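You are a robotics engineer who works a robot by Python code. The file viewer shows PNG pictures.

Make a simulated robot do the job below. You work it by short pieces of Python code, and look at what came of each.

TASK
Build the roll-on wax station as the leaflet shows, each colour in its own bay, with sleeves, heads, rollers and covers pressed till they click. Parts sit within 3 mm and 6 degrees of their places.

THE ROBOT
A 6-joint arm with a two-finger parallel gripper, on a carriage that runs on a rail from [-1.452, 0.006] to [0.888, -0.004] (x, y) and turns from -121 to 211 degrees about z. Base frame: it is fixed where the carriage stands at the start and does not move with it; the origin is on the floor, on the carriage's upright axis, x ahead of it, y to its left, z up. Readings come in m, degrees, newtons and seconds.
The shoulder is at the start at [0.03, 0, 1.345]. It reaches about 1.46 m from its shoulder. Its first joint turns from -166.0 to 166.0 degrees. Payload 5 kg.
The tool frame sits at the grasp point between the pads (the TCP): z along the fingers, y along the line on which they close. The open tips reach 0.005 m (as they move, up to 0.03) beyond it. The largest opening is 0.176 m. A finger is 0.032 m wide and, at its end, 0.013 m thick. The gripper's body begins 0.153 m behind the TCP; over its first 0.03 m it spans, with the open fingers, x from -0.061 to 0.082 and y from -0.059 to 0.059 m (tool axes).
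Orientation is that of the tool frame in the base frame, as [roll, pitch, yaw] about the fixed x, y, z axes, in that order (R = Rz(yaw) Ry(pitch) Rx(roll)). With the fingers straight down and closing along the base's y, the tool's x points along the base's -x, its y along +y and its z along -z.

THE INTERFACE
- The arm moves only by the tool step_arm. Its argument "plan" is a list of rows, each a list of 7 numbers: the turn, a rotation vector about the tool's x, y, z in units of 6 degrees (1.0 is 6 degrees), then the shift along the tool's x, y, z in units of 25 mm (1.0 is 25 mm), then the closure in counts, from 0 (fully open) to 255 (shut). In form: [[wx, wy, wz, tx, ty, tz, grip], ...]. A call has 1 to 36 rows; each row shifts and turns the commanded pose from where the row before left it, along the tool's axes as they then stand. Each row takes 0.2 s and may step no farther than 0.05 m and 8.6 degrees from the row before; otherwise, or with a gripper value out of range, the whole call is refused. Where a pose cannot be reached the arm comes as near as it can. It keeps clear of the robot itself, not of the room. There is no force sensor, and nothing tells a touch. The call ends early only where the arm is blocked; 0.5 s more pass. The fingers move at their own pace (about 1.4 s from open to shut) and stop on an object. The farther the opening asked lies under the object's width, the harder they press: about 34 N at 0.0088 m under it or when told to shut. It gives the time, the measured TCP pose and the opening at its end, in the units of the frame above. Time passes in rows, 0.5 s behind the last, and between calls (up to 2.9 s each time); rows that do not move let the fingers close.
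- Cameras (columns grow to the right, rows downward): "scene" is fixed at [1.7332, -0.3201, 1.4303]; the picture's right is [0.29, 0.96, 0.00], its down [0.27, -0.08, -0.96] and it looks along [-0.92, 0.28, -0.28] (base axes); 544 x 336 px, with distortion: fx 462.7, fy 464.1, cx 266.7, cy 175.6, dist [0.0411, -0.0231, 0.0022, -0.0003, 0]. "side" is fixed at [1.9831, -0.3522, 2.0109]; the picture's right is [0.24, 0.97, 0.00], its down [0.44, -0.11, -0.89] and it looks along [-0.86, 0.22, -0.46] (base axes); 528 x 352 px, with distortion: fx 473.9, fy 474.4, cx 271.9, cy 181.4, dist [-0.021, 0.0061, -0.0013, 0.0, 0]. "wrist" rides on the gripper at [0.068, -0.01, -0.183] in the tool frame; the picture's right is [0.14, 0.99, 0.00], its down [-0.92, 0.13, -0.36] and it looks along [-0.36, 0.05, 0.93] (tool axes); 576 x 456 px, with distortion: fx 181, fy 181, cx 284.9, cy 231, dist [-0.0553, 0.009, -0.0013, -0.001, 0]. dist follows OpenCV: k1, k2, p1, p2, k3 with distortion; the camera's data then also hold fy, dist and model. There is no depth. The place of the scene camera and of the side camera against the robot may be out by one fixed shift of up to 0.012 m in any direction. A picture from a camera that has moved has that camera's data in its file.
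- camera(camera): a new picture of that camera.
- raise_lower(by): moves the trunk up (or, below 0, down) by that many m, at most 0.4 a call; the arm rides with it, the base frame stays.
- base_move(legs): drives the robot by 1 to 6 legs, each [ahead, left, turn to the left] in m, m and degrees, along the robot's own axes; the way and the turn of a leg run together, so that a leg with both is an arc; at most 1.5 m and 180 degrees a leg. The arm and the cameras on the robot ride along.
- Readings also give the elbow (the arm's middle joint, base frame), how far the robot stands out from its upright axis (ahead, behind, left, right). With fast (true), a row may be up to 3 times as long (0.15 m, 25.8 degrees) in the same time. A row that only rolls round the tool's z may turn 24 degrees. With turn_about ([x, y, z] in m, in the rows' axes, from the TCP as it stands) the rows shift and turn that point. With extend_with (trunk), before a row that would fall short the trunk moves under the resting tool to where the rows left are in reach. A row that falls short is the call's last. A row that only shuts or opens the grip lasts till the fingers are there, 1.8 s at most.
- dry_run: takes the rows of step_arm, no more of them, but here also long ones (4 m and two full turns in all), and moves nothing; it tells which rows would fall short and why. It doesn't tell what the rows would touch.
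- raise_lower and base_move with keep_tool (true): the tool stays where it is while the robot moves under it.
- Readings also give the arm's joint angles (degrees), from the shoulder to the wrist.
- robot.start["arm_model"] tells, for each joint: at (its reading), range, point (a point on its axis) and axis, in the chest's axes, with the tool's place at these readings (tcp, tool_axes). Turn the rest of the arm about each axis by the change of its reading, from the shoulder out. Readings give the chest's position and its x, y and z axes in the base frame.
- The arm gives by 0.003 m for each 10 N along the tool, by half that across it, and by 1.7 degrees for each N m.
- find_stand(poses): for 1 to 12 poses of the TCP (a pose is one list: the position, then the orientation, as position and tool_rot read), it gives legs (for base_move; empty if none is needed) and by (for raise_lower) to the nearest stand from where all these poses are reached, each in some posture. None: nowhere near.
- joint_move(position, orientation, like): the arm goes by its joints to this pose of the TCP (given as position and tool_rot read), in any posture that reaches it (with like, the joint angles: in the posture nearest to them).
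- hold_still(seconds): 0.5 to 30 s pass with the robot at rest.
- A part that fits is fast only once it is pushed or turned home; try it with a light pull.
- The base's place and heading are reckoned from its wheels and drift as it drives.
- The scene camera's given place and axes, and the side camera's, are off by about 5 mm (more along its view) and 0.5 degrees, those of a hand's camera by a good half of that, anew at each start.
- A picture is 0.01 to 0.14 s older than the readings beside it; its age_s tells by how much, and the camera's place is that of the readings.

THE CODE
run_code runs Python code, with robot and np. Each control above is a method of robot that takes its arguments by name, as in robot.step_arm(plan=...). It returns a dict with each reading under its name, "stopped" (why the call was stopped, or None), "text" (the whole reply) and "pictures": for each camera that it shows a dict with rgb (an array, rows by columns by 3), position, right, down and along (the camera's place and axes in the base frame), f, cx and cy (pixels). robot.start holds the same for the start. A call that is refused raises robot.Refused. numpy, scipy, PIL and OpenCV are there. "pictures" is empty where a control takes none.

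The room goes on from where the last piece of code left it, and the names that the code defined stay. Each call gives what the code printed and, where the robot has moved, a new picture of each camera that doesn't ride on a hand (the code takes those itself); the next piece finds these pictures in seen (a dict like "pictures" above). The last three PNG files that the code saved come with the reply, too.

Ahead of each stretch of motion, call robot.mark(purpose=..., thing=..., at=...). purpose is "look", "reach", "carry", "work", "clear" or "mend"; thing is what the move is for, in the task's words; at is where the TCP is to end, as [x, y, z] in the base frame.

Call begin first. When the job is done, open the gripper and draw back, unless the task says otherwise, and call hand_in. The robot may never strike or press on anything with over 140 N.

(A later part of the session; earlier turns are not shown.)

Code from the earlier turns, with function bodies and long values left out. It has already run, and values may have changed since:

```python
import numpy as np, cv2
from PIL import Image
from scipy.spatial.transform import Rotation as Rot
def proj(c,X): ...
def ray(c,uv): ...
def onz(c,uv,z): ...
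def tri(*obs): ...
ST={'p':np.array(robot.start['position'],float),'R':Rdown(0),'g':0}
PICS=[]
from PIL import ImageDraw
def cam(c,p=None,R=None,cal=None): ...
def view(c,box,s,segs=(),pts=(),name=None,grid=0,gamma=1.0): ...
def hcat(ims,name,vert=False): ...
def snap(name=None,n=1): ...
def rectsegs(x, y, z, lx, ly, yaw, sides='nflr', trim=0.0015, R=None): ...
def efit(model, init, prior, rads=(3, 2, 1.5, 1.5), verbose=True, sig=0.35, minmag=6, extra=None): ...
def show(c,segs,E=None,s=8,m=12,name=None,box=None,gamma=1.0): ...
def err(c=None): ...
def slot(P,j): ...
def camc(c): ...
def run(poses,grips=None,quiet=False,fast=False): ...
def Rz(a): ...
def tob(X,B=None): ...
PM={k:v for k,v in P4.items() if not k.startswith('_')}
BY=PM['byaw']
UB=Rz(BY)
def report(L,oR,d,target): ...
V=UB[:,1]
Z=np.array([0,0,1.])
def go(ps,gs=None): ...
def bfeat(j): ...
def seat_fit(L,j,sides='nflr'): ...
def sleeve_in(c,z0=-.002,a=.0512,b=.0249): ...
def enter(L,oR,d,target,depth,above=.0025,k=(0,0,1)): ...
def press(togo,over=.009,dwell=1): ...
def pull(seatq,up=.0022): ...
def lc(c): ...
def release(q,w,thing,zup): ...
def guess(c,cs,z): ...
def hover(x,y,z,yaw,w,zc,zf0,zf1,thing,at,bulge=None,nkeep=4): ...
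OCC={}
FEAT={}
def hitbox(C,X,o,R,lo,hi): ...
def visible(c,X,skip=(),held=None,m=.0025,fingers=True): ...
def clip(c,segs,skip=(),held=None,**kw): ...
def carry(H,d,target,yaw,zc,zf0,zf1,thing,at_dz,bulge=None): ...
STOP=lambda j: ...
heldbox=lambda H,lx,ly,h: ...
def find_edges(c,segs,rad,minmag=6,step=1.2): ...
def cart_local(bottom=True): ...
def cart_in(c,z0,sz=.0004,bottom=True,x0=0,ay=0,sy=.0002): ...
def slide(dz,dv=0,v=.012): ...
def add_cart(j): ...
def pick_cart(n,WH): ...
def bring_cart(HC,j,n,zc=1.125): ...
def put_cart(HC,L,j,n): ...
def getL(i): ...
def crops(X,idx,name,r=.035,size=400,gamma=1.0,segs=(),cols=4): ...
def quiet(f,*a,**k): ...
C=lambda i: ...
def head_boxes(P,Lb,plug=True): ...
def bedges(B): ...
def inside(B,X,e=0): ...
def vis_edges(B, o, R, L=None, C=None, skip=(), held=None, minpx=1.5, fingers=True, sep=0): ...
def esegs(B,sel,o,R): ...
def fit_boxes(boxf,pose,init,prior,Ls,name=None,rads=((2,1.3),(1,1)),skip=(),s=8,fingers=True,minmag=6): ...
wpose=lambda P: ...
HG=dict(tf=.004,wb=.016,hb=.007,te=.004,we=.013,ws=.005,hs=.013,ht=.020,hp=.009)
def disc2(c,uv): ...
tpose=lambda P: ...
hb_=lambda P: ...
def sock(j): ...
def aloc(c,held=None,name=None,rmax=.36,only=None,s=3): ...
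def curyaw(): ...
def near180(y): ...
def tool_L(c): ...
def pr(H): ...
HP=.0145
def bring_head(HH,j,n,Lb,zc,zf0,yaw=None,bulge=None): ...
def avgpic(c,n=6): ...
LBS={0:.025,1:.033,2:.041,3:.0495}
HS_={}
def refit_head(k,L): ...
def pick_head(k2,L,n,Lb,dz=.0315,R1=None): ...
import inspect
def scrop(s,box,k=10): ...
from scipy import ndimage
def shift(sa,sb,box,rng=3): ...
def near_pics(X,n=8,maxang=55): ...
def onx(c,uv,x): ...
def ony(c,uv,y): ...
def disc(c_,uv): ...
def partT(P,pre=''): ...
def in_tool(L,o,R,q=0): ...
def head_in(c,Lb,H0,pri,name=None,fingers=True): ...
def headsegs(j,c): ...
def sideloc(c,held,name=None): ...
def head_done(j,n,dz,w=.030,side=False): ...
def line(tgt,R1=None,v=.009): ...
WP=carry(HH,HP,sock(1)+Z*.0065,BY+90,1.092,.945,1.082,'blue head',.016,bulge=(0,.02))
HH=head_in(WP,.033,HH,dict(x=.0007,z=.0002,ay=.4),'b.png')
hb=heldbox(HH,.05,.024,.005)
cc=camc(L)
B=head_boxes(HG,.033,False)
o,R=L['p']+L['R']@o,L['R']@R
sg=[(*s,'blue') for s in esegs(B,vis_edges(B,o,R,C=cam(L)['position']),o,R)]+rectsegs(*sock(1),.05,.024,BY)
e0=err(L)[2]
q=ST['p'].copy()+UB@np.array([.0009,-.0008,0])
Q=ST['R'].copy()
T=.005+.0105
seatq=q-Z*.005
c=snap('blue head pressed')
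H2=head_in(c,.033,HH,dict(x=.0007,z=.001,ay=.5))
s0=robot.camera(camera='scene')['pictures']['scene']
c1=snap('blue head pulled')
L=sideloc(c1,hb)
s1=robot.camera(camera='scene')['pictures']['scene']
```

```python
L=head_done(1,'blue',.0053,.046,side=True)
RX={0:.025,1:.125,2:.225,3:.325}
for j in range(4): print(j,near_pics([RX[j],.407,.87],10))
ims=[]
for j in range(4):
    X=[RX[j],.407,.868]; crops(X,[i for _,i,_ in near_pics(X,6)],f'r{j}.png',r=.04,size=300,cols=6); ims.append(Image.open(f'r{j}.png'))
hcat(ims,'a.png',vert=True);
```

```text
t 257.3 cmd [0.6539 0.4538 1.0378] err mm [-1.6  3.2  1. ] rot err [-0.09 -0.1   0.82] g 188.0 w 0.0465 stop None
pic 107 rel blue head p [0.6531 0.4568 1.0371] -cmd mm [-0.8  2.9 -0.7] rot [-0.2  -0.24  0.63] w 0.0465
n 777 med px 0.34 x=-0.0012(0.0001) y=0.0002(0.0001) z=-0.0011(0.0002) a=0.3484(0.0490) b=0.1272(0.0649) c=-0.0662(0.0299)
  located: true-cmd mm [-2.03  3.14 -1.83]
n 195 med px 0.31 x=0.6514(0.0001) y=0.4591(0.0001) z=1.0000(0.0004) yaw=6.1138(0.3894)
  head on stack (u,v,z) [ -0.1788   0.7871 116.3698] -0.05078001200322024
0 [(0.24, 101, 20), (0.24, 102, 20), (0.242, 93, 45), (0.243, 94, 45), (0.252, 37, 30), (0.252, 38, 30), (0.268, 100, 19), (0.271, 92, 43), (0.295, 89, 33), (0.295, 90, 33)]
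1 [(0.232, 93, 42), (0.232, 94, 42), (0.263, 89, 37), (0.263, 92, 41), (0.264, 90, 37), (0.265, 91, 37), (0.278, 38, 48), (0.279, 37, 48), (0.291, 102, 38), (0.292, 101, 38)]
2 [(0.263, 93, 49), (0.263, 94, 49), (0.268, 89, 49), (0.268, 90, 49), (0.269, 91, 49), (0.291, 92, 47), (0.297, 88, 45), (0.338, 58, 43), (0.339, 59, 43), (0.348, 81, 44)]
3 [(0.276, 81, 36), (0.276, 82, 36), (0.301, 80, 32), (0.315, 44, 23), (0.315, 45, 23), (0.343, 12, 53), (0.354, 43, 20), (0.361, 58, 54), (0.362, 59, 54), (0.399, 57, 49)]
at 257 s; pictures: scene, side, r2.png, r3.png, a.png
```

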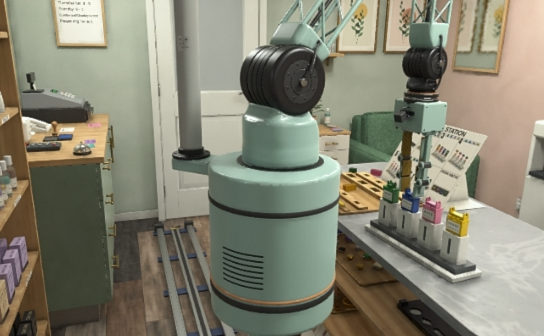

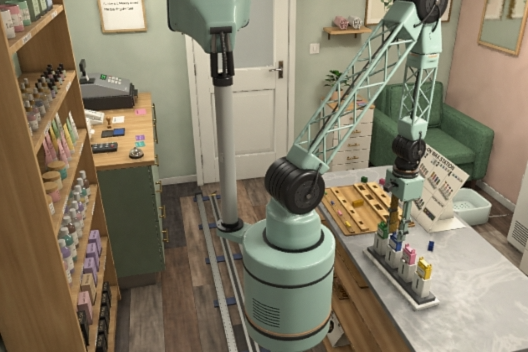

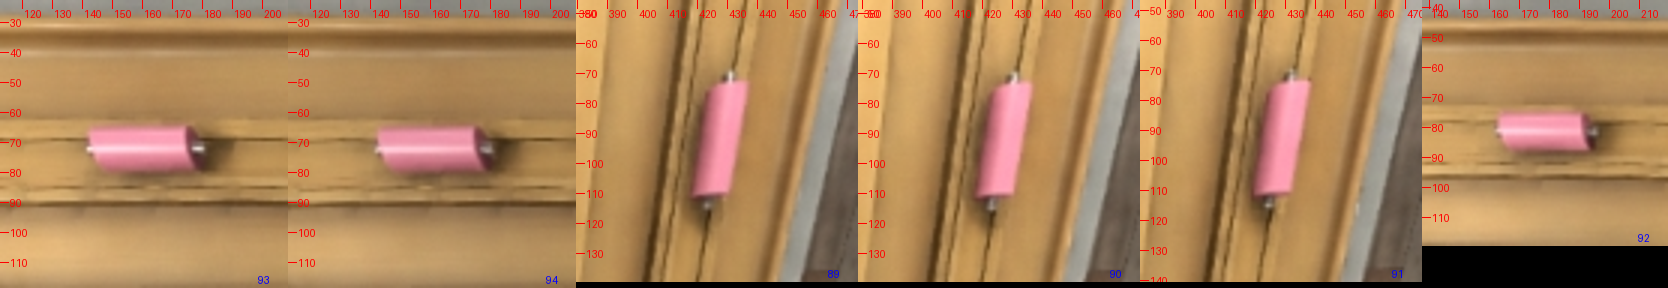

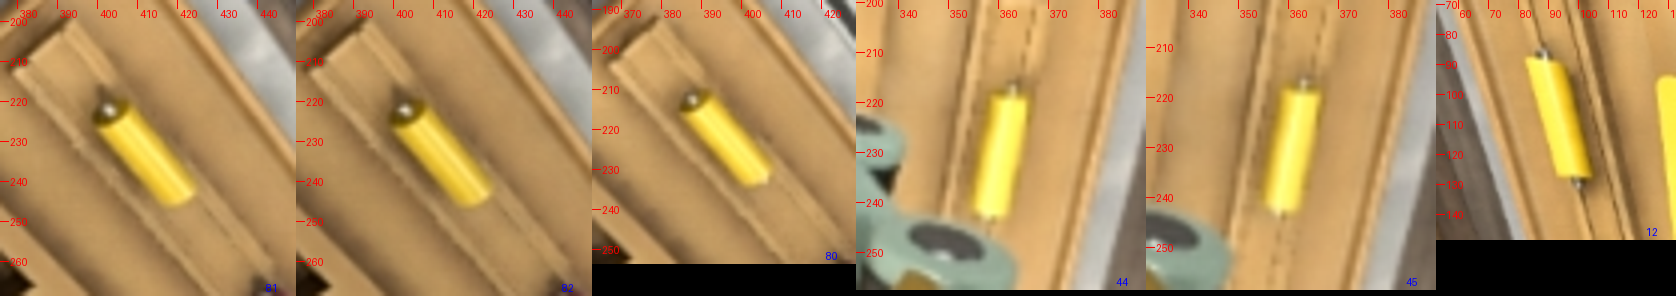

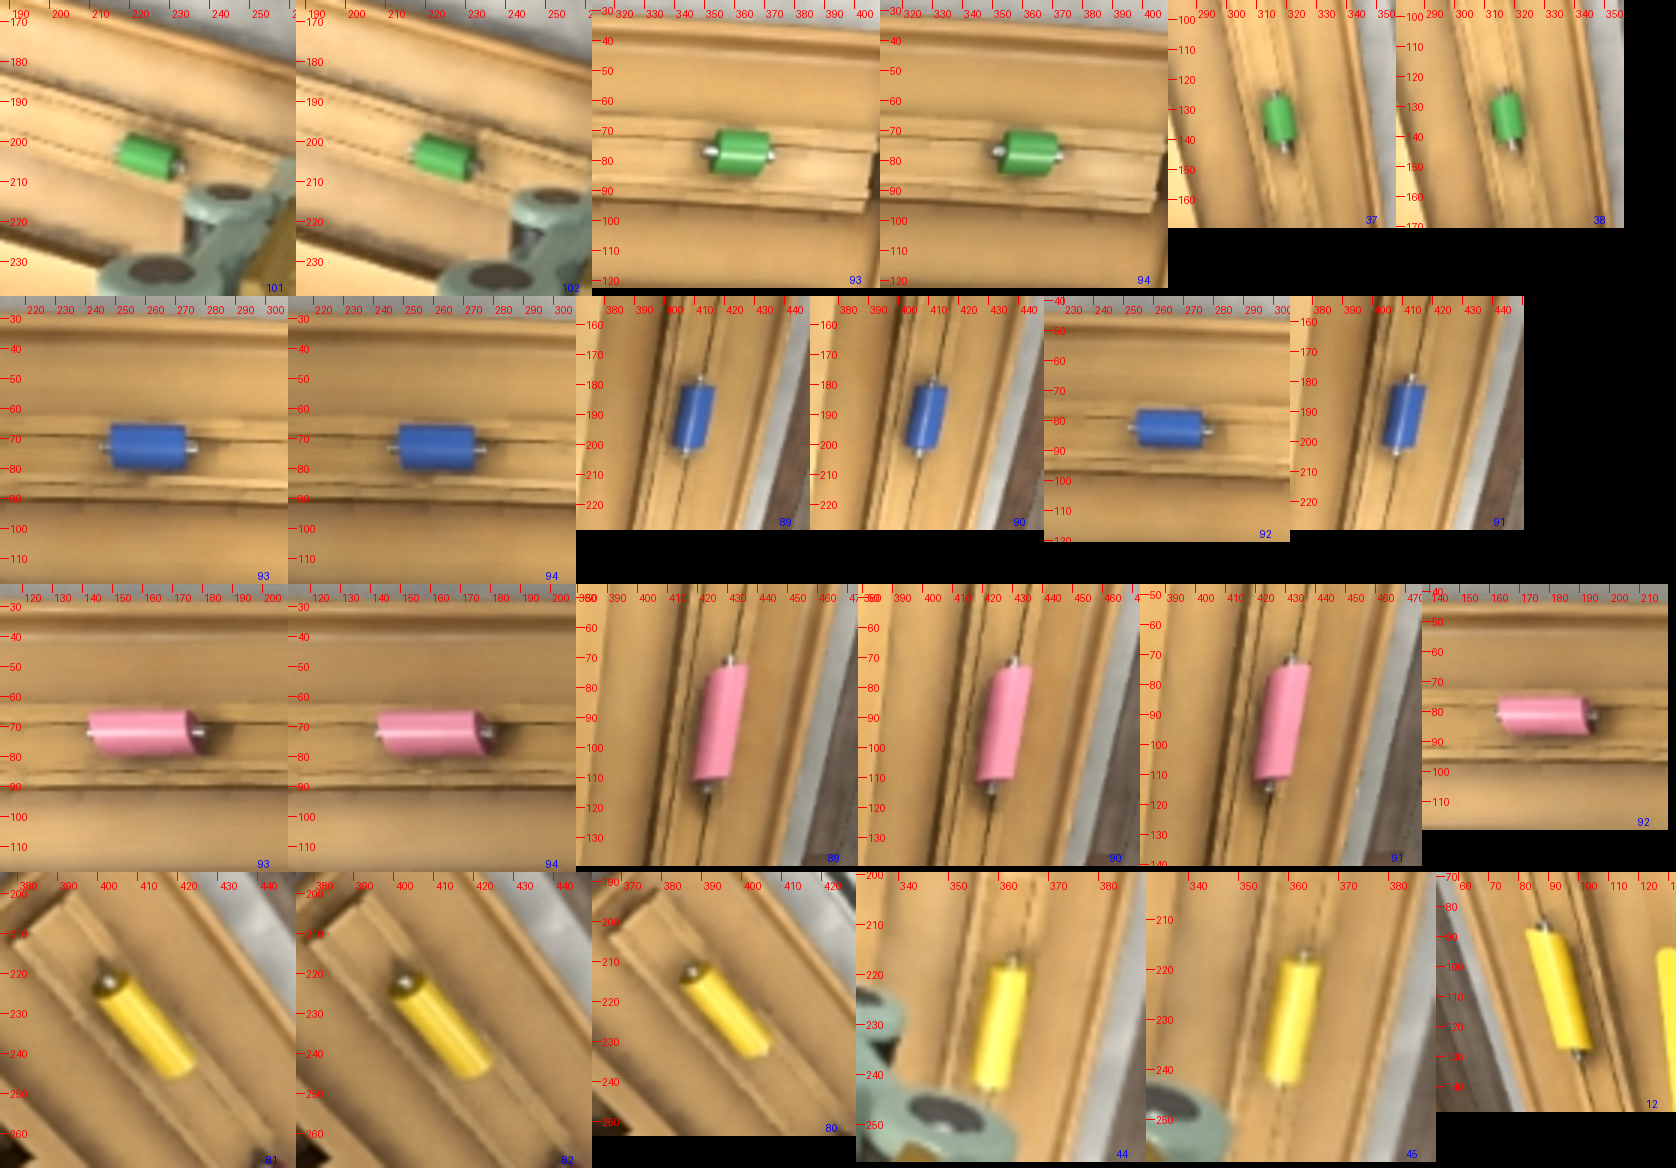

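```python
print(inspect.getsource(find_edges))
def cyl_segs(o,R,r,Lr,C,arcs=True,lp=0,rp=.0015,trim=.001):
    Cl=(C-o)@R; f0=np.arctan2(Cl[2],Cl[1]); b=np.arccos(r/np.hypot(Cl[1],Cl[2])); pt=lambda x,f,r=r:o+R@[x,r*np.cos(f),r*np.sin(f)]
    sg=[(pt(-Lr/2+trim,f0+s*b),pt(Lr/2-trim,f0+s*b)) for s in(-1,1)]
    if arcs:
        for e in(-1,1):
            for s in(-1,1):
                fs=f0+s*np.radians([22,45,68]); sg+=[(pt(e*Lr/2,fs[i],r*1.01),pt(e*Lr/2,fs[i+1],r*1.01)) for i in range(2)]
    if lp:
        for e in(-1,1):
            sg+=[(pt(e*(Lr/2+.001),f0+s*np.pi/2,rp),pt(e*(Lr/2+lp),f0+s*np.pi/2,rp)) for s in(-1,1)]+[(pt(e*(Lr/2+lp),f0+np.pi/2,rp),pt(e*(Lr/2+lp),f0-np.pi/2,rp))]
    return sg
LL={}
for i in (80,81,88,89,92,93,100,101): LL[i]=aloc(PICS[i])
for i in (37,36,12,44,43,58,57,64,4): LL[i]=getL(i)
RV={0:[101,100,93,92,37,89,88],1:[93,92,89,88,37,101,100],2:[93,92,89,88,58,81,80],3:[81,80,44,12,58,93,89]}
RL={}
for j in range(4):
    cs=[camc(LL[i]) for i in RV[j]]
    X0=tri(*[(cam(LL[i]),uv) for i,uv in {0:[(93,(361,78)),(37,(317,133.5)),(101,(224,204))],1:[(93,(261,73)),(89,(407.5,191))],2:[(93,(160,72)),(89,(426,92.5))],3:[(81,(412,233)),(44,(360,231)),(12,(94.5,108))]}[j]])[0]
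    init=dict(x=X0[0],y=X0[1],z=X0[2],yaw=-2,r=.0058,Lr=LBS[j]-.009)
    m=lambda P:[(c_,cyl_segs(np.array([P['x'],P['y'],P['z']]),Rz(P['yaw']),P['r'],P['Lr'],c_['position'])) for c_ in cs]
    P=efit(m,init,dict(x=.003,y=.003,z=.003,yaw=4,r=.002,Lr=.003),rads=(2.5,2,1.5,1.2)); RL[j]=P
    hcat([show(c_,sg,e,s=6,m=7) for (c_,sg),e in zip(m(P),P['_E'])],f'r{j}.jpg')
hcat([Image.open(f'r{j}.jpg') for j in range(4)],'a.png',vert=True);
```

```text
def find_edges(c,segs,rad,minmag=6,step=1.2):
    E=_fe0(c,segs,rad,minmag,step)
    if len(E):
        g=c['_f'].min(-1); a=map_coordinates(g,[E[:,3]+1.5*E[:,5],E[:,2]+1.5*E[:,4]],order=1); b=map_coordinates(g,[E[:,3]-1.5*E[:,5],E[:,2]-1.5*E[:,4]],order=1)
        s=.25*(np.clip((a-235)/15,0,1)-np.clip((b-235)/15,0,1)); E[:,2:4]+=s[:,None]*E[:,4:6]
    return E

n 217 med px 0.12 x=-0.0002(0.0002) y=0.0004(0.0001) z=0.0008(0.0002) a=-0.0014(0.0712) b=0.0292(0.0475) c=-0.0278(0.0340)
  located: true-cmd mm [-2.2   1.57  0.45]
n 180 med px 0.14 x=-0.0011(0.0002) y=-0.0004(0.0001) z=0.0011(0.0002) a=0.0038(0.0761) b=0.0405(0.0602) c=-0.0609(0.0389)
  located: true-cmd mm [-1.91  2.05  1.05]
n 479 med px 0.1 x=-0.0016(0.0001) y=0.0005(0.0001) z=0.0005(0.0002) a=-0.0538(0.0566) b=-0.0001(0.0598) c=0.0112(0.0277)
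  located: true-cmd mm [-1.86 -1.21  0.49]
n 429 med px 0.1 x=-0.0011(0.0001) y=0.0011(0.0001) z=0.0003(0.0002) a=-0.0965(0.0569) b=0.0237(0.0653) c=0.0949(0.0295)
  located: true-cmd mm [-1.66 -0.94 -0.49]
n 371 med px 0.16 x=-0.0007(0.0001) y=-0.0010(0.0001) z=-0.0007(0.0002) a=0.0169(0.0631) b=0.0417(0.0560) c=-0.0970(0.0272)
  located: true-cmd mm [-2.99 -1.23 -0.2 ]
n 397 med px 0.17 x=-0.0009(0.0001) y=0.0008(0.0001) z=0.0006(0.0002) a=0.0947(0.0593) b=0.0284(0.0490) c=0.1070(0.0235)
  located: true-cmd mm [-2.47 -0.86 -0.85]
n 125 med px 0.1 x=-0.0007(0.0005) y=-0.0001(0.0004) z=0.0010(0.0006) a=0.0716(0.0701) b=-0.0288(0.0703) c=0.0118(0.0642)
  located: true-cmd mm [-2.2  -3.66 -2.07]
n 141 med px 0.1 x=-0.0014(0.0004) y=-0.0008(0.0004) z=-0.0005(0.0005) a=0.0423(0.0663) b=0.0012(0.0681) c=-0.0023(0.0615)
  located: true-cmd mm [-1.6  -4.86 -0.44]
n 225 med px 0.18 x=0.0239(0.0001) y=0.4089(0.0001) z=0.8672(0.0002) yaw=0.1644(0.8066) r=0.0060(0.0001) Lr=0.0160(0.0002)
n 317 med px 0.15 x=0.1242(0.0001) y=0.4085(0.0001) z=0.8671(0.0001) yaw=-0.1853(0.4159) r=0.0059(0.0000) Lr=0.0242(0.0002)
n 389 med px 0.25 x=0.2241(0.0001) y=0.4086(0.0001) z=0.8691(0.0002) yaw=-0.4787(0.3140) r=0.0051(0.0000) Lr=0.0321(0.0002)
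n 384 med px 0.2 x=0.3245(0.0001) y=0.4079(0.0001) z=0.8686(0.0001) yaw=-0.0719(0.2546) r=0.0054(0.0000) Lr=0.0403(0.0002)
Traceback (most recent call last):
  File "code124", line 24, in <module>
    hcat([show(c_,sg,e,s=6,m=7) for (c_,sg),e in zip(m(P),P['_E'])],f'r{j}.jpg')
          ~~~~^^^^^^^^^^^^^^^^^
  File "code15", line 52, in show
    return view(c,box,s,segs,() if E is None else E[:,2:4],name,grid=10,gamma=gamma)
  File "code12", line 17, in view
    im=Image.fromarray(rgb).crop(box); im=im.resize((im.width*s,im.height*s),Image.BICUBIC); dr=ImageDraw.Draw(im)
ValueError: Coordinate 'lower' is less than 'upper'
at 257 s; pictures: none, as the robot has not moved
```

```python
def rview(j,i,s=12,m=9,P=None,over=True):
    P=P or RL[j]; c_=cam(LL[i]); sg=cyl_segs(np.array([P['x'],P['y'],P['z']]),Rz(P['yaw']),P['r'],P['Lr'],c_['position'],lp=.0045)
    q=proj(c_,np.array([x for s_ in sg for x in s_[:2]])); lo=q.min(0)-m; hi=q.max(0)+m
    return view(c_,(*lo,*hi),s,sg if over else (),grid=10)
rows=[hcat([rview(0,93),rview(0,93,over=False),rview(0,37),rview(0,89)],'tmp.jpg'),hcat([rview(1,93),rview(1,93,over=False),rview(1,89)],'tmp.jpg'),hcat([rview(2,93,9),rview(2,89,9),rview(2,81,9),rview(3,81,9),rview(3,12,9)],'tmp.jpg')]
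hcat(rows,'a.png',vert=True);
hcat([view(PICS[93],(330,25,430,110),9),view(PICS[81],(365,190,440,260),11)],'b.png');
```

```text
at 257 s; pictures: a.png, b.png
```

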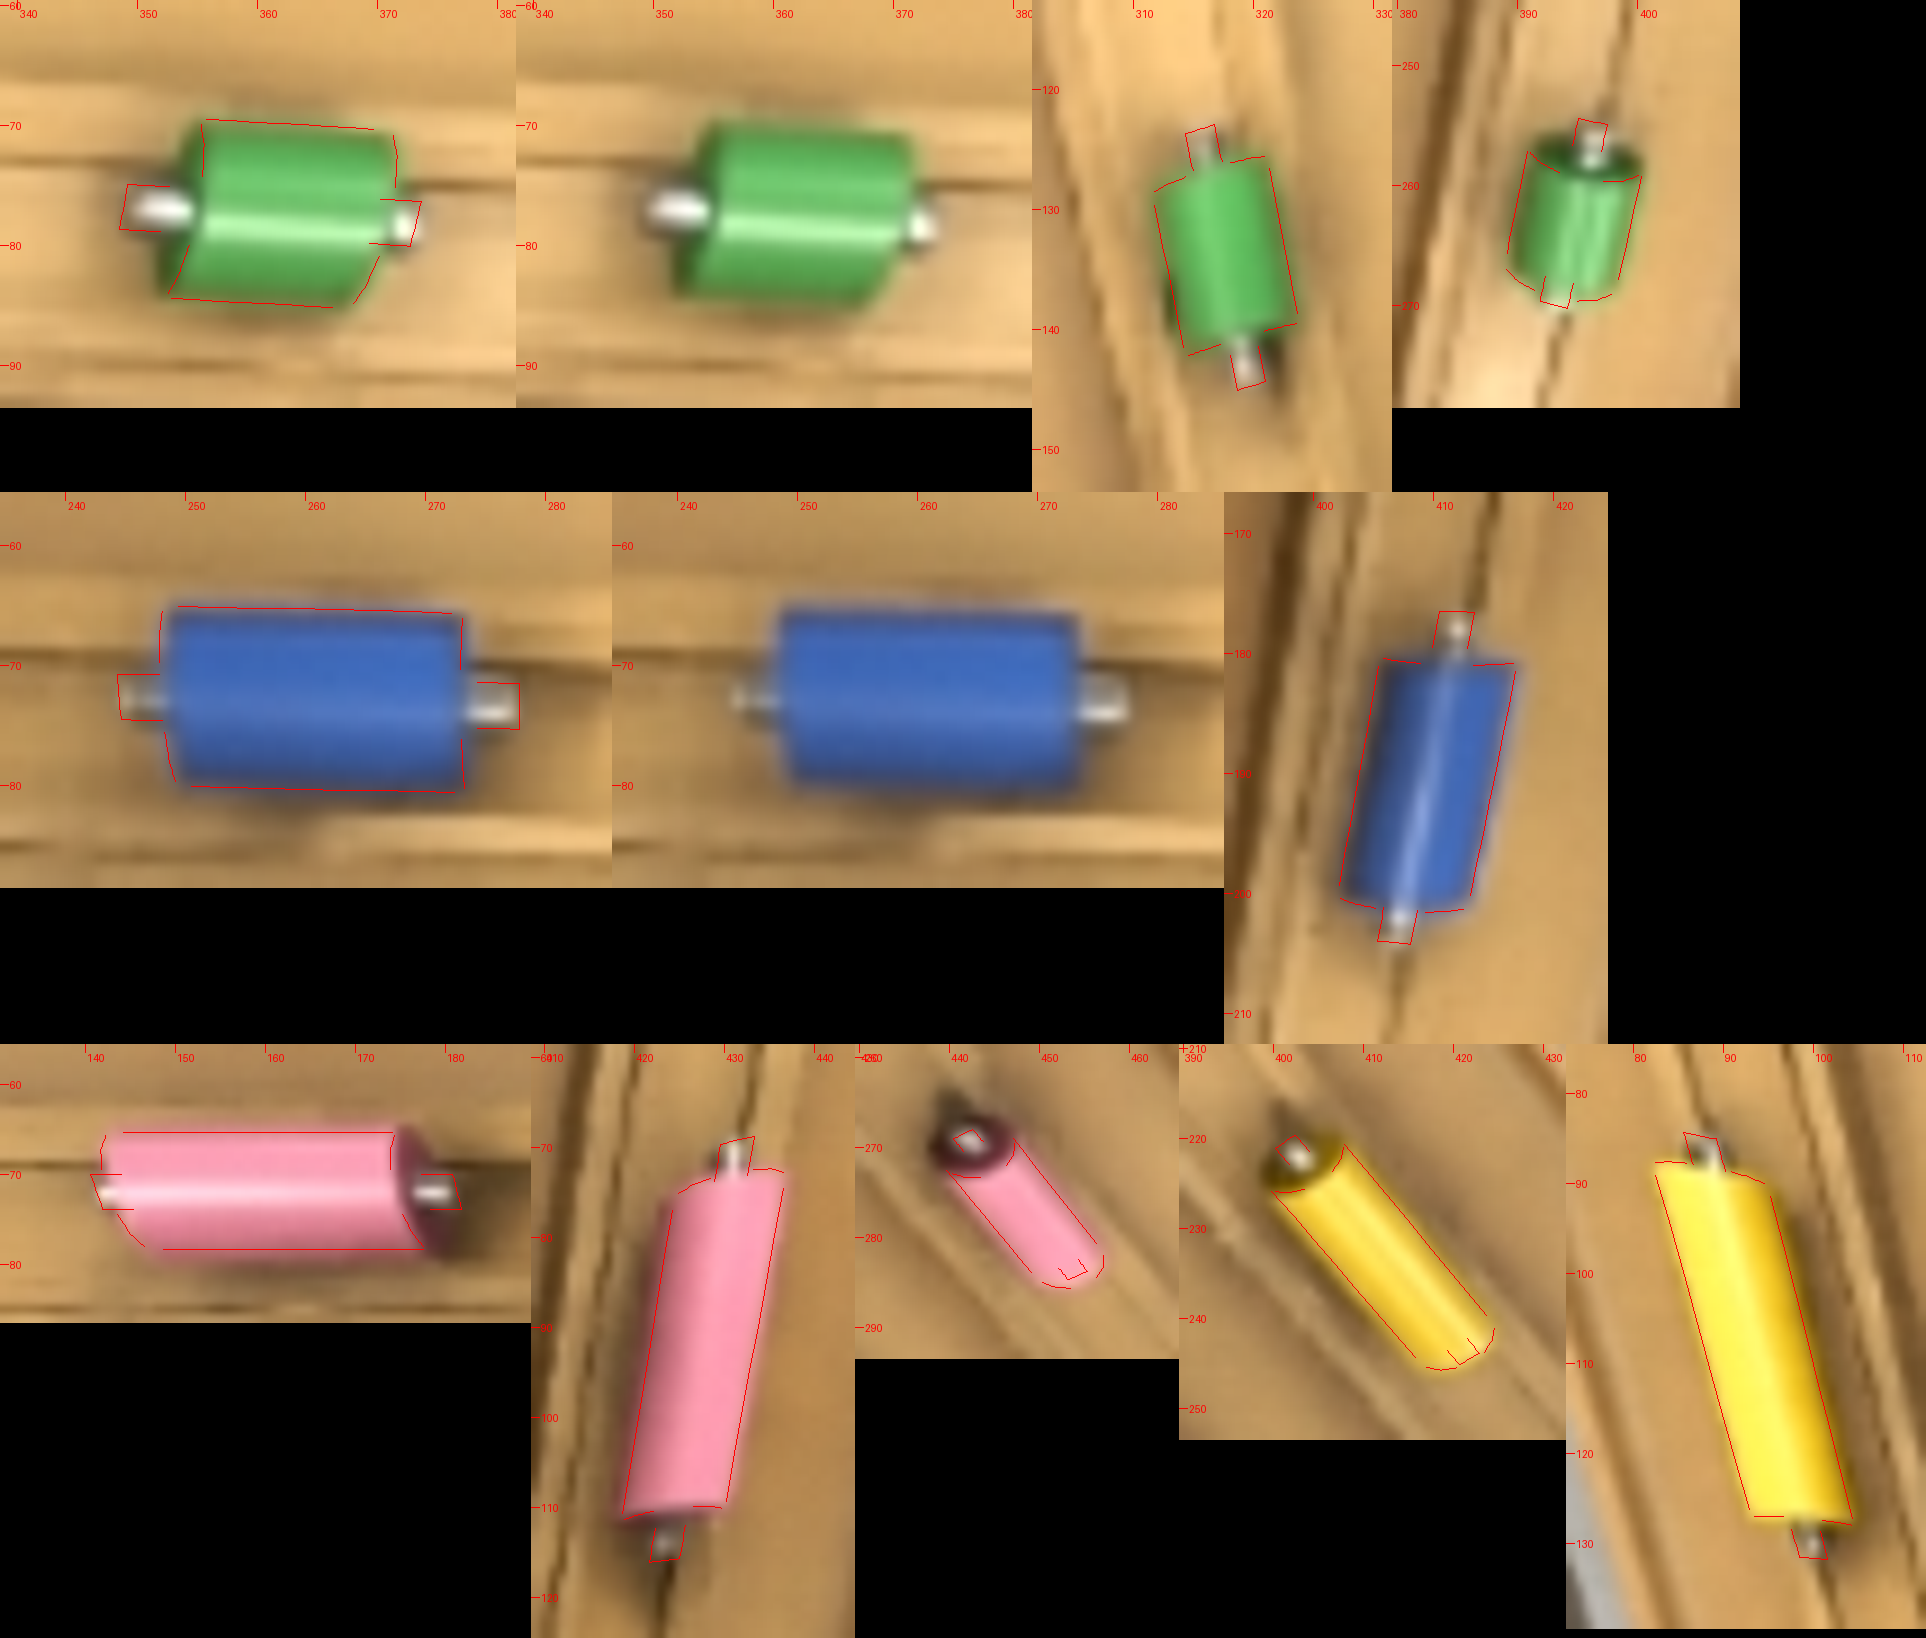

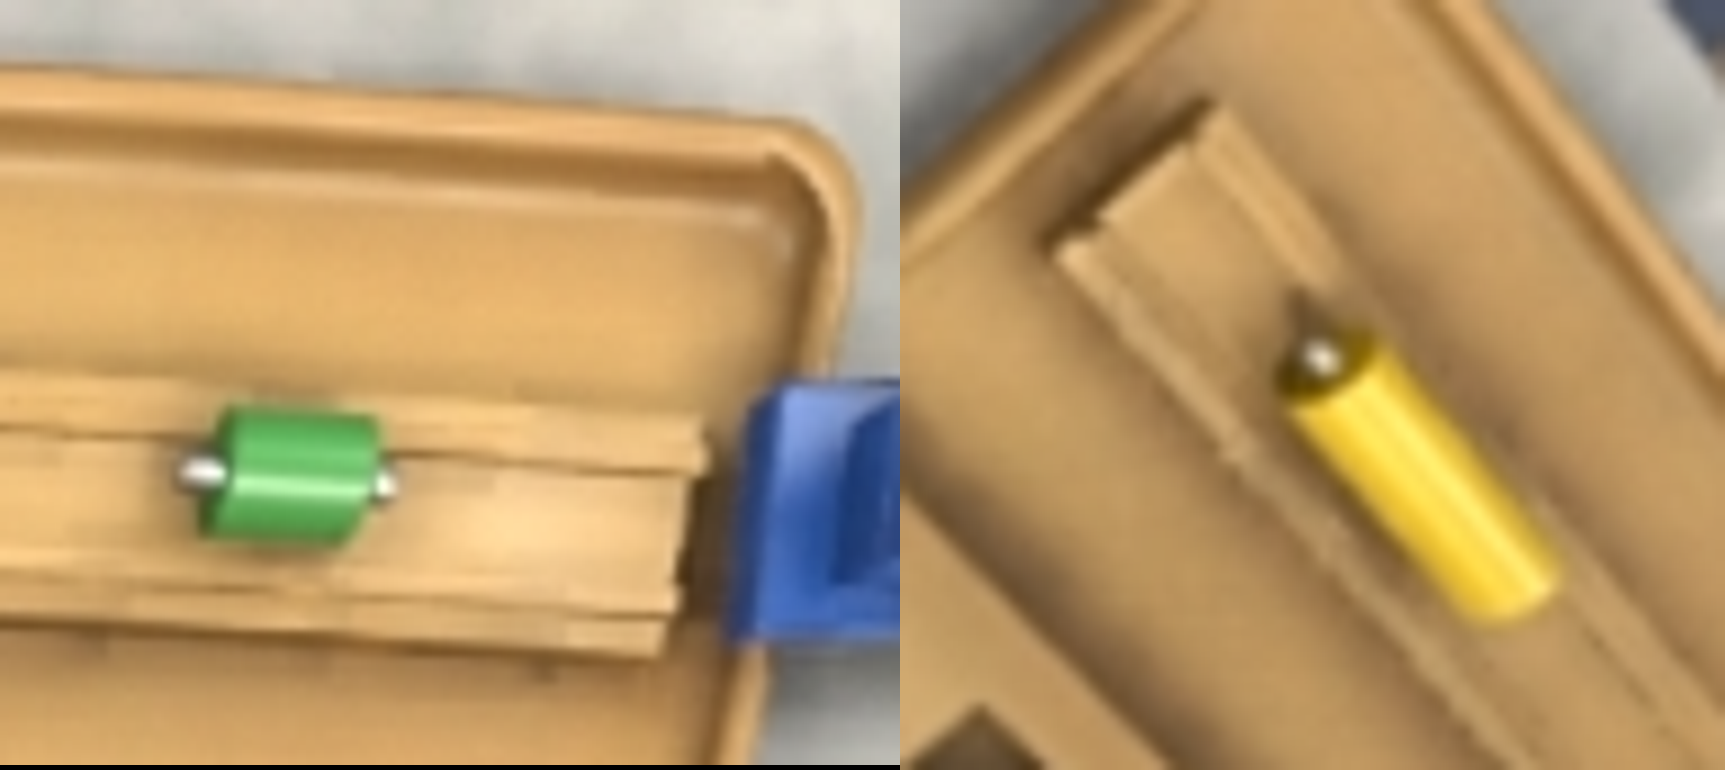

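```python
def rail(P,x0=-.027,x1=.375):
    yc=lambda x:P['y']+np.tan(np.radians(P['yaw']))*(x-.175); sg=[]
    for s in(-1,1):
        for w in(P['wi'],P['wo']):
            sg.append(([x0,yc(x0)+s*w,P['zt']],[x1,yc(x1)+s*w,P['zt']]))
        sg.append(([x0,yc(x0)+s*P['wi'],P['zb']],[x1,yc(x1)+s*P['wi'],P['zb']],'blue'))
        sg.append(([x0,yc(x0)+s*P['wo'],.856],[x1,yc(x1)+s*P['wo'],.856],'green'))
    return sg
PR=dict(y=.4084,yaw=-.15,wi=.007,wo=.012,zt=.8632,zb=.8612)
V_=[(93,(380,55,430,105)),(89,(380,270,410,305)),(37,(305,150,345,190)),(81,(368,192,412,236)),(101,(232,190,272,225)),(44,(342,170,385,215))]
hcat([hcat([view(cam(LL[i]),b,9,rail(PR) if k else ()) for i,b in V_[r*3:r*3+3]],'tmp.jpg') for r in(0,1) for k in(1,0)],'a.png',vert=True);
```

```text
at 257 s; pictures: a.png
```

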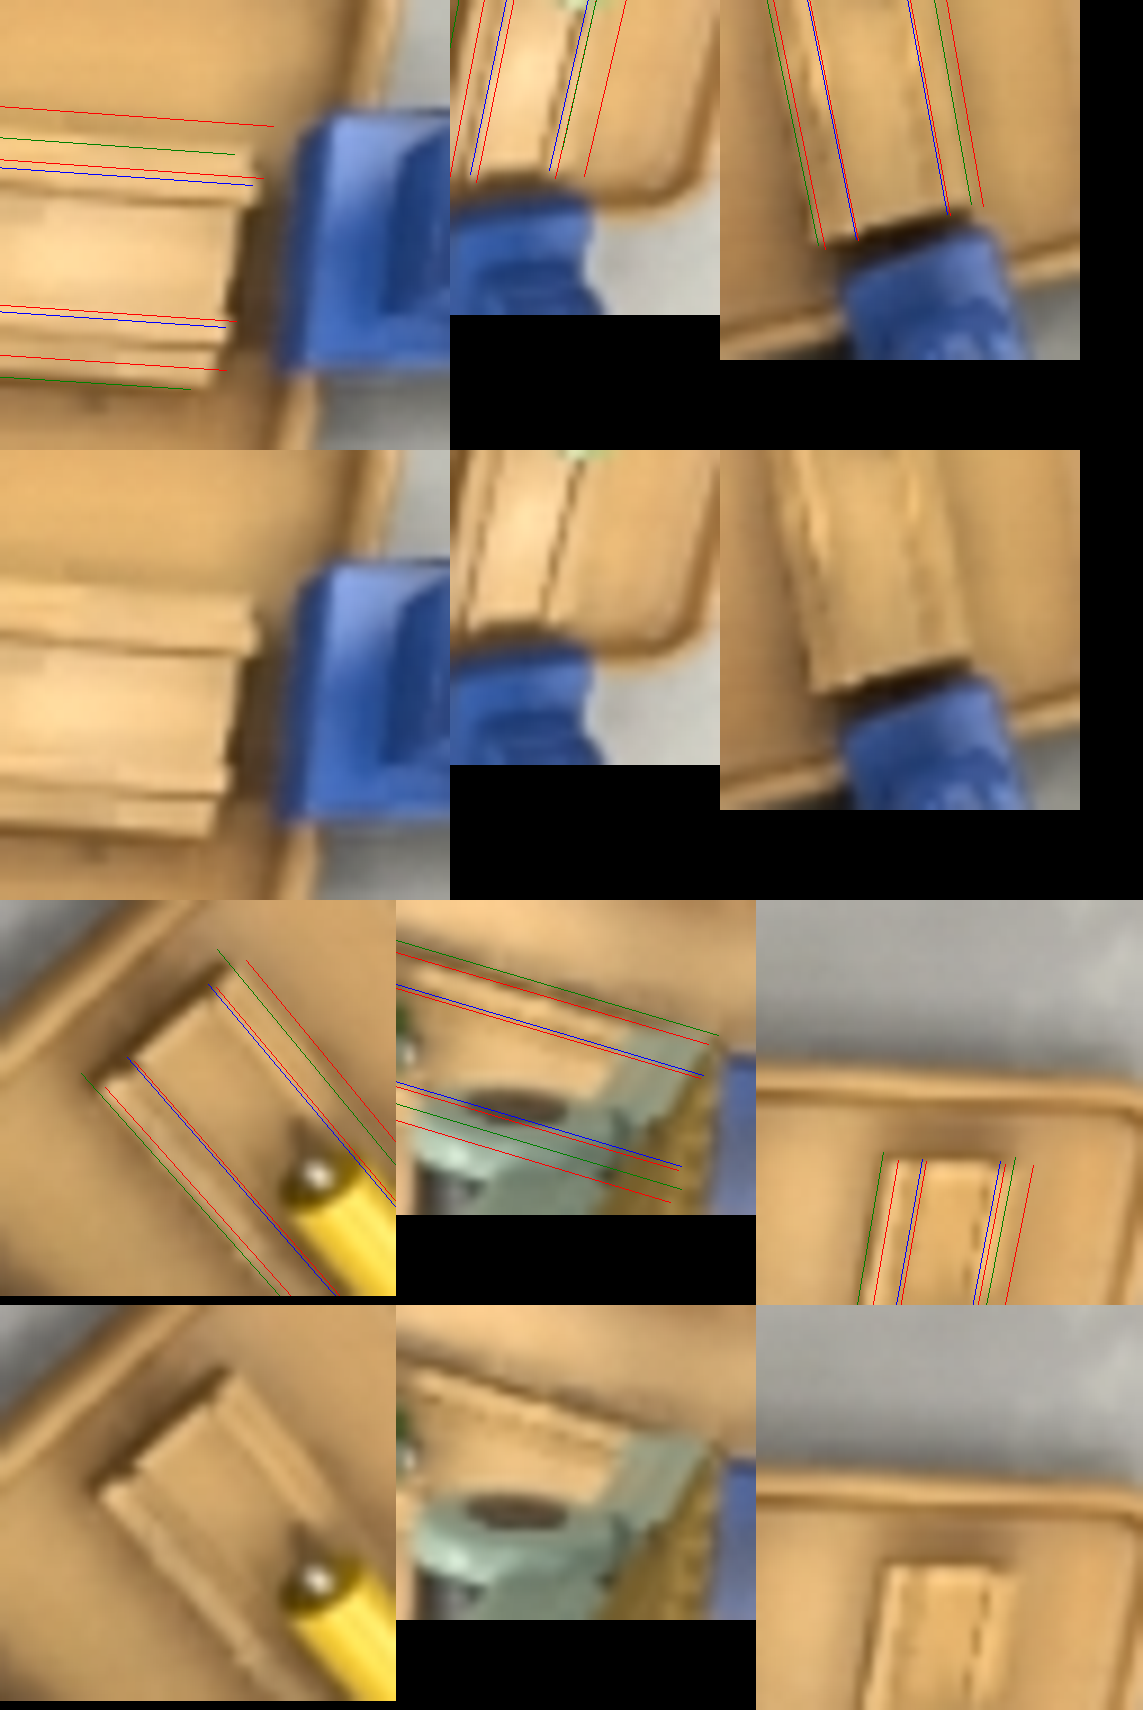

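```python
def wx(c,uv,x):
    d=ray(c,uv)[0]; return c['position']+d*(x-c['position'][0])/d[0]
c93=cam(LL[93])
for n,uv in dict(A=(407.3,71.2),B=(408.4,75),C=(406.3,77.4),D=(404.4,89),E=(405.4,90),F=(405,93),G=(403.5,93.6),H=(402.8,97.3)).items(): print(n,np.round(wx(c93,uv,-.0258),4))
c81=cam(LL[81])
for n,uv in dict(a=(393.3,199.7),b=(391.6,201.6),c=(390.6,201.3),d=(382,209),e=(381.6,210.8),f=(379,212.3),g=(377.6,211)).items(): print(n,np.round(wx(c81,uv,.3742),4))
print(onz(cam(LL[44]),(362,198.6),.862),onz(cam(LL[37]),(322,174.6),.862))
hcat([view(c93,(395,65,418,102),24,grid=2),view(c81,(372,193,402,222),24,grid=2)],'a.png');
```

```text
A [-0.0258  0.3986  0.8613]
B [-0.0258  0.4031  0.8648]
C [-0.0258  0.4041  0.8616]
D [-0.0258  0.4146  0.8622]
E [-0.0258  0.4162  0.8645]
F [-0.0258  0.419   0.8648]
G [-0.0258  0.4187  0.8621]
H [-0.0258  0.4222  0.8621]
a [0.3742 0.3979 0.8618]
b [0.3742 0.401  0.8624]
c [0.3742 0.4011 0.8603]
d [0.3742 0.4144 0.8602]
e [0.3742 0.4166 0.8628]
f [0.3742 0.4198 0.8613]
g [0.3742 0.4192 0.8566]
[0.3748 0.412  0.862 ] [-0.0257  0.4126  0.862 ]
at 257 s; pictures: a.png
```

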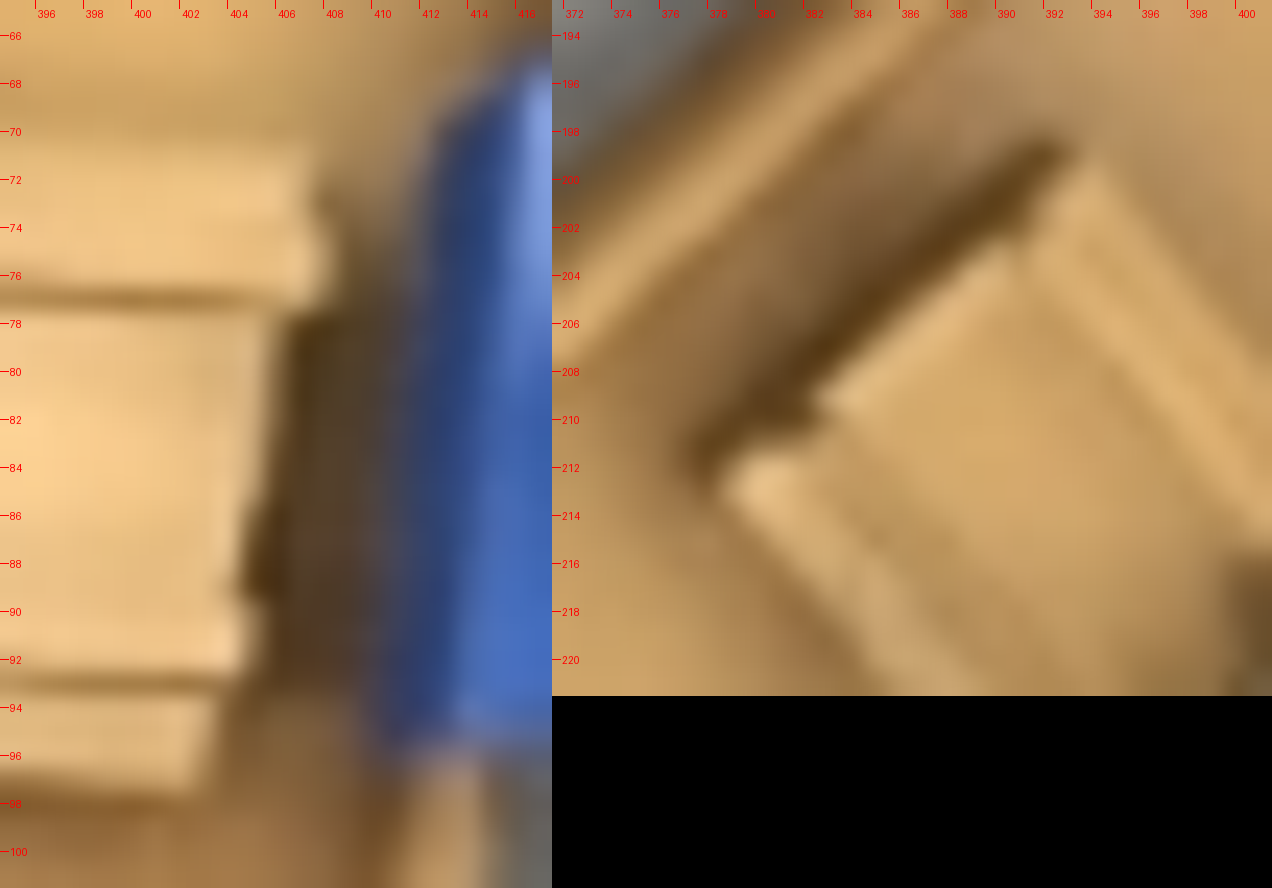

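```python
import time
pics={79:[2],83:[2],86:[2],87:[2,0],95:[2,0],99:[2,0,3],103:[0,2,3],107:[0,1,2,3]}
heldd={83:hb,86:hb,95:hb,103:hb}
def basesegs(c,held=None):
    Cc=tob(cam(c)['position'])[0]; ob,_,lx,ly,_=OCC['base']; segs=[]
    for n,sg in FEAT.items():
        if n.startswith('lab') or n=='base': segs+=clip(c,sg,(n,'base'),held)
        elif n.startswith('sl') and Cc[1]<-.04: segs+=clip(c,sg[4:],(n,),held)
    if Cc[1]<-.04: segs+=clip(c,rectsegs(*ob,lx,ly,BY,'fn'),('base',),held)
    return segs
for i in pics: camc(PICS[i])
BS={i:basesegs(PICS[i],heldd.get(i)) for i in pics}
init={k:HG[k] for k in('tf','wb','hb','te','we','ws','hs','ht','hp')}; prior={}
for j in range(4):
    init.update({f'x{j}':HS_[j]['x'],f'y{j}':HS_[j]['y'],f'z{j}':1.0012,f'yaw{j}':BY}); prior.update({f'x{j}':.001,f'y{j}':.001,f'z{j}':.002,f'yaw{j}':.5})
for i in pics:
    for k in 'xyzabc': init[f'_{k}{i}']=0.; prior[f'_{k}{i}']=.0011 if k in 'xyz' else .08
prior.update(hb=.001,hs=.001,ht=.001,ws=.001,we=.001,wb=.001)
def ppose(P,i):
    c_=PICS[i]; d=dict(c_); d['p']=c_['p']+[P[f'_x{i}'],P[f'_y{i}'],P[f'_z{i}']]; d['R']=Rot.from_rotvec(np.radians([P[f'_a{i}'],P[f'_b{i}'],P[f'_c{i}']])).as_matrix()@c_['R']; return d
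def hpose(P,j): return np.array([P[f'x{j}'],P[f'y{j}'],P[f'z{j}']]),Rz(P[f'yaw{j}'])
SEL={(i,j):vis_edges(head_boxes(init,[.025,.033,.041,.049][j],False),*hpose(init,j),PICS[i],skip=(f'hd{j}',f'ct{j}'),held=heldd.get(i)) for i in pics for j in pics[i] if np.linalg.norm(PICS[i]['p'][:2]-sock(j)[:2])<.2}
def mb(P):
    Bs=[head_boxes(P,[.025,.033,.041,.049][j],False) for j in range(4)]; E_=[bedges(B) for B in Bs]; Ew=[]
    for j in range(4):
        o_,R_=hpose(P,j); Ew.append(E_[j]@R_.T+o_)
    return [(cam(ppose(P,i)),BS[i]+[(Ew[j][k,0]+a*(Ew[j][k,1]-Ew[j][k,0]),Ew[j][k,0]+b*(Ew[j][k,1]-Ew[j][k,0])) for j in pics[i] if (i,j) in SEL for k,a,b in SEL[i,j]]) for i in pics]
t0=time.time(); PB=efit(mb,init,prior,rads=(2.5,1.5,1.1)); print(time.time()-t0)
for i in pics: print(i,np.round([PB[f'_{k}{i}']*1e3 for k in 'xyz'],2),np.round([PB[f'_{k}{i}'] for k in 'abc'],2))
for j in range(4): print(j,np.round(UB.T@(hpose(PB,j)[0]-slot(PM,j))*1e3,2),np.round(UB.T@(hpose(PB,j)[0]-wpose(HS_[j])[0])*1e3,2))
M_=mb(PB); show(*M_[-1],PB['_E'][-1],s=7,name='a.png');
```

```text
n 4799 med px 0.23 x0=0.5648(0.0003) y0=0.4493(0.0001) z0=1.0025(0.0006) yaw0=6.5928(0.2517) x1=0.6520(0.0002) y1=0.4593(0.0003) z1=1.0016(0.0011) yaw1=6.1749(0.3458) x2=0.7387(0.0001) y2=0.4675(0.0001) z2=1.0042(0.0003) yaw2=6.3653(0.1041) x3=0.8267(0.0002) y3=0.4774(0.0001) z3=1.0038(0.0004) yaw3=5.9186(0.1638) hb=0.0072(0.0002) hs=0.0122(0.0002) ht=0.0183(0.0002) ws=0.0049(0.0001) we=0.0151(0.0001) wb=0.0152(0.0001)
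39.50594902038574
79 [-1.37  0.86  1.07] [-0.05 -0.    0.02]
83 [-1.57  1.41  1.16] [-0.16 -0.03  0.05]
86 [-0.27  1.12  1.15] [-0.1  -0.06 -0.08]
87 [-1.1  -0.91  2.01] [-0.14  0.02 -0.09]
95 [-0.52  0.89  0.66] [ 0.13  0.02 -0.07]
99 [-0.44 -0.33  0.77] [ 0.11  0.03 -0.11]
103 [ 0.49 -0.34 -0.61] [ 0.19  0.06 -0.04]
107 [-0.62  0.59  1.01] [ 0.2   0.07 -0.  ]
0 [  0.72   0.43 118.84] [0.69 0.14 2.53]
1 [  0.39   0.92 117.94] [0.57 0.14 1.57]
2 [ -0.59  -0.2  120.53] [0.15 0.15 4.29]
3 [ -0.02   0.15 120.16] [-0.03 -0.22  4.04]
at 257 s; pictures: none, as the robot has not moved
```

```python
def hview(i,j,P,s=13,over=True,m=4):
    d=ppose(P,i); B=head_boxes(P,[.025,.033,.041,.049][j],False); o_,R_=hpose(P,j); cc=cam(d)
    sg=esegs(B,vis_edges(B,o_,R_,C=cc['position']),o_,R_); q=proj(cc,np.array([x for s_ in sg for x in s_])); lo=q.min(0)-m; hi=q.max(0)+m
    return view(cc,(*lo,*hi),s,sg if over else (),grid=10)
hcat([hcat([hview(107,j,PB,11,ov) for j in(3,2,1)],'tmp.jpg') for ov in(1,0)],'a.png',vert=True)
hcat([hcat([hview(i,j,PB,11,ov) for i,j in((87,2),(87,0),(79,2),(99,2))],'tmp.jpg') for ov in(1,0)],'b.png',vert=True);
```

```text
at 257 s; pictures: a.png
```

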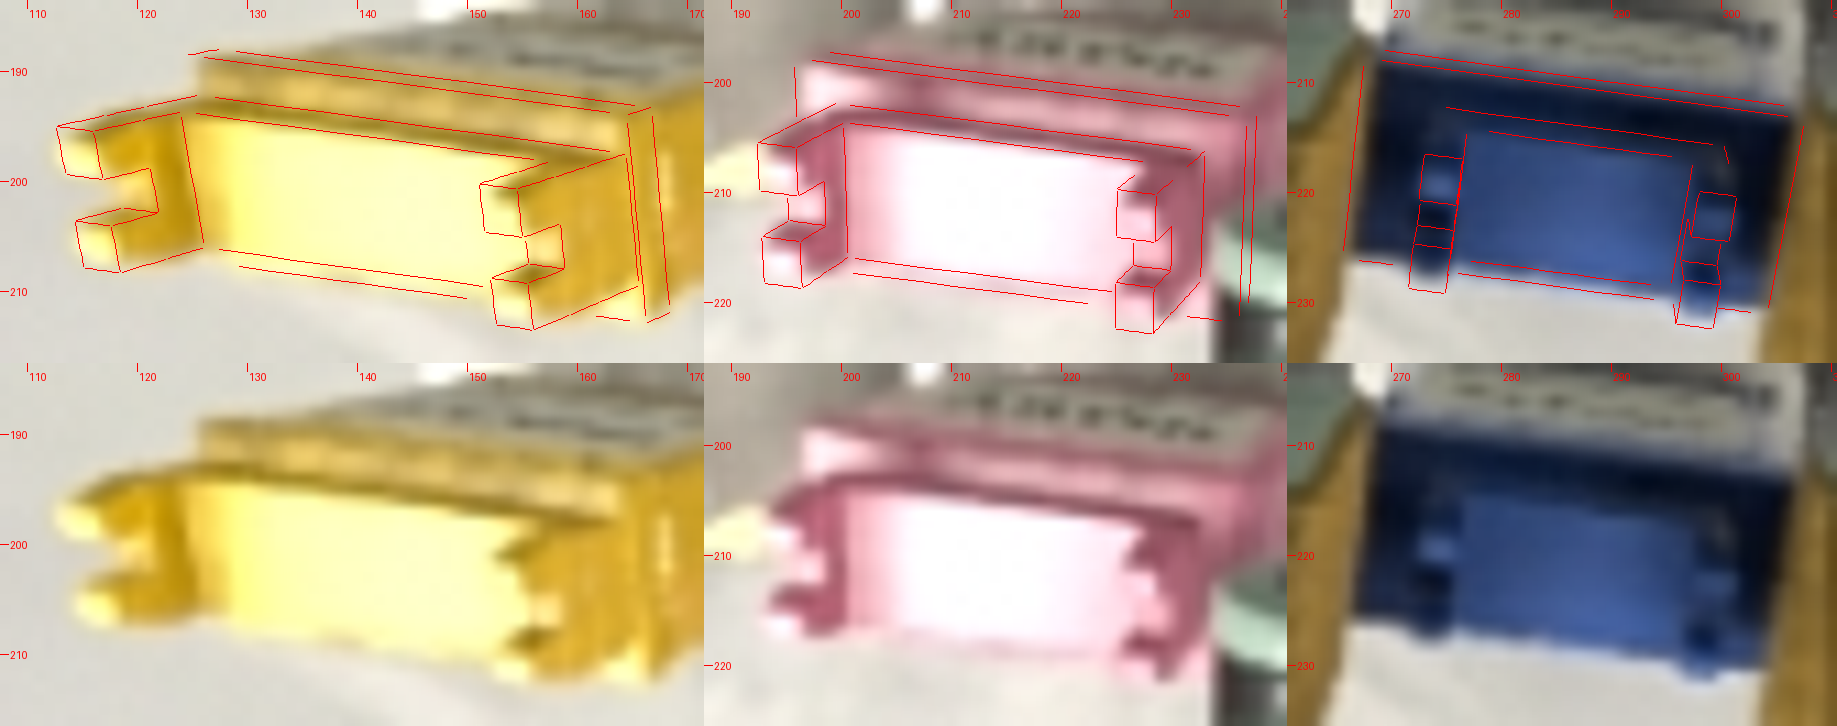

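```python
def rectify(d,o,ax,ay,ext,res=.0001):
    cc=cam(d); a=np.arange(ext[0],ext[1],res); b=np.arange(ext[3],ext[2],-res); A,B=np.meshgrid(a,b)
    uv=proj(cc,o+A.reshape(-1,1)*ax+B.reshape(-1,1)*ay); im=np.asarray(d['rgb']).astype(float)
    return np.stack([ndimage.map_coordinates(im[...,k],[uv[:,1],uv[:,0]],order=3).reshape(A.shape) for k in range(3)],-1)
def gridim(A,ext,res=.0001,step=2,gain=1):
    im=Image.fromarray(np.clip(A*gain,0,255).astype(np.uint8)); dr=ImageDraw.Draw(im)
    for x in range(int(np.ceil(ext[0]*1e3/step))*step,int(ext[1]*1e3)+1,step):
        X=(x*1e-3-ext[0])/res; dr.line([(X,0),(X,6)],fill='blue'); dr.text((X-5,7),str(x),fill='blue')
    for y in range(int(np.ceil(ext[2]*1e3/step))*step,int(ext[3]*1e3)+1,step):
        Y=(ext[3]-y*1e-3)/res; dr.line([(0,Y),(6,Y)],fill='blue'); dr.text((8,Y-5),str(y),fill='blue')
    return im
ext=(-.014,.014,-.004,.026); res=.00007; ims=[]
for i,j,du in((87,2,.0165),(87,2,-.0205),(86,2,.0165),(107,3,.0205),(107,3,-.0245),(103,3,.0205),(107,2,.0165),(99,2,-.0165)):
    o_,R_=hpose(PB,j); ims.append(gridim(rectify(ppose(PB,i),o_+R_[:,0]*du,R_[:,1],Z,ext,res),ext,res))
hcat([hcat(ims[:4],'tmp.jpg'),hcat(ims[4:],'tmp.jpg')],'a.png',vert=True);
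```

```text
at 257 s; pictures: a.png
```

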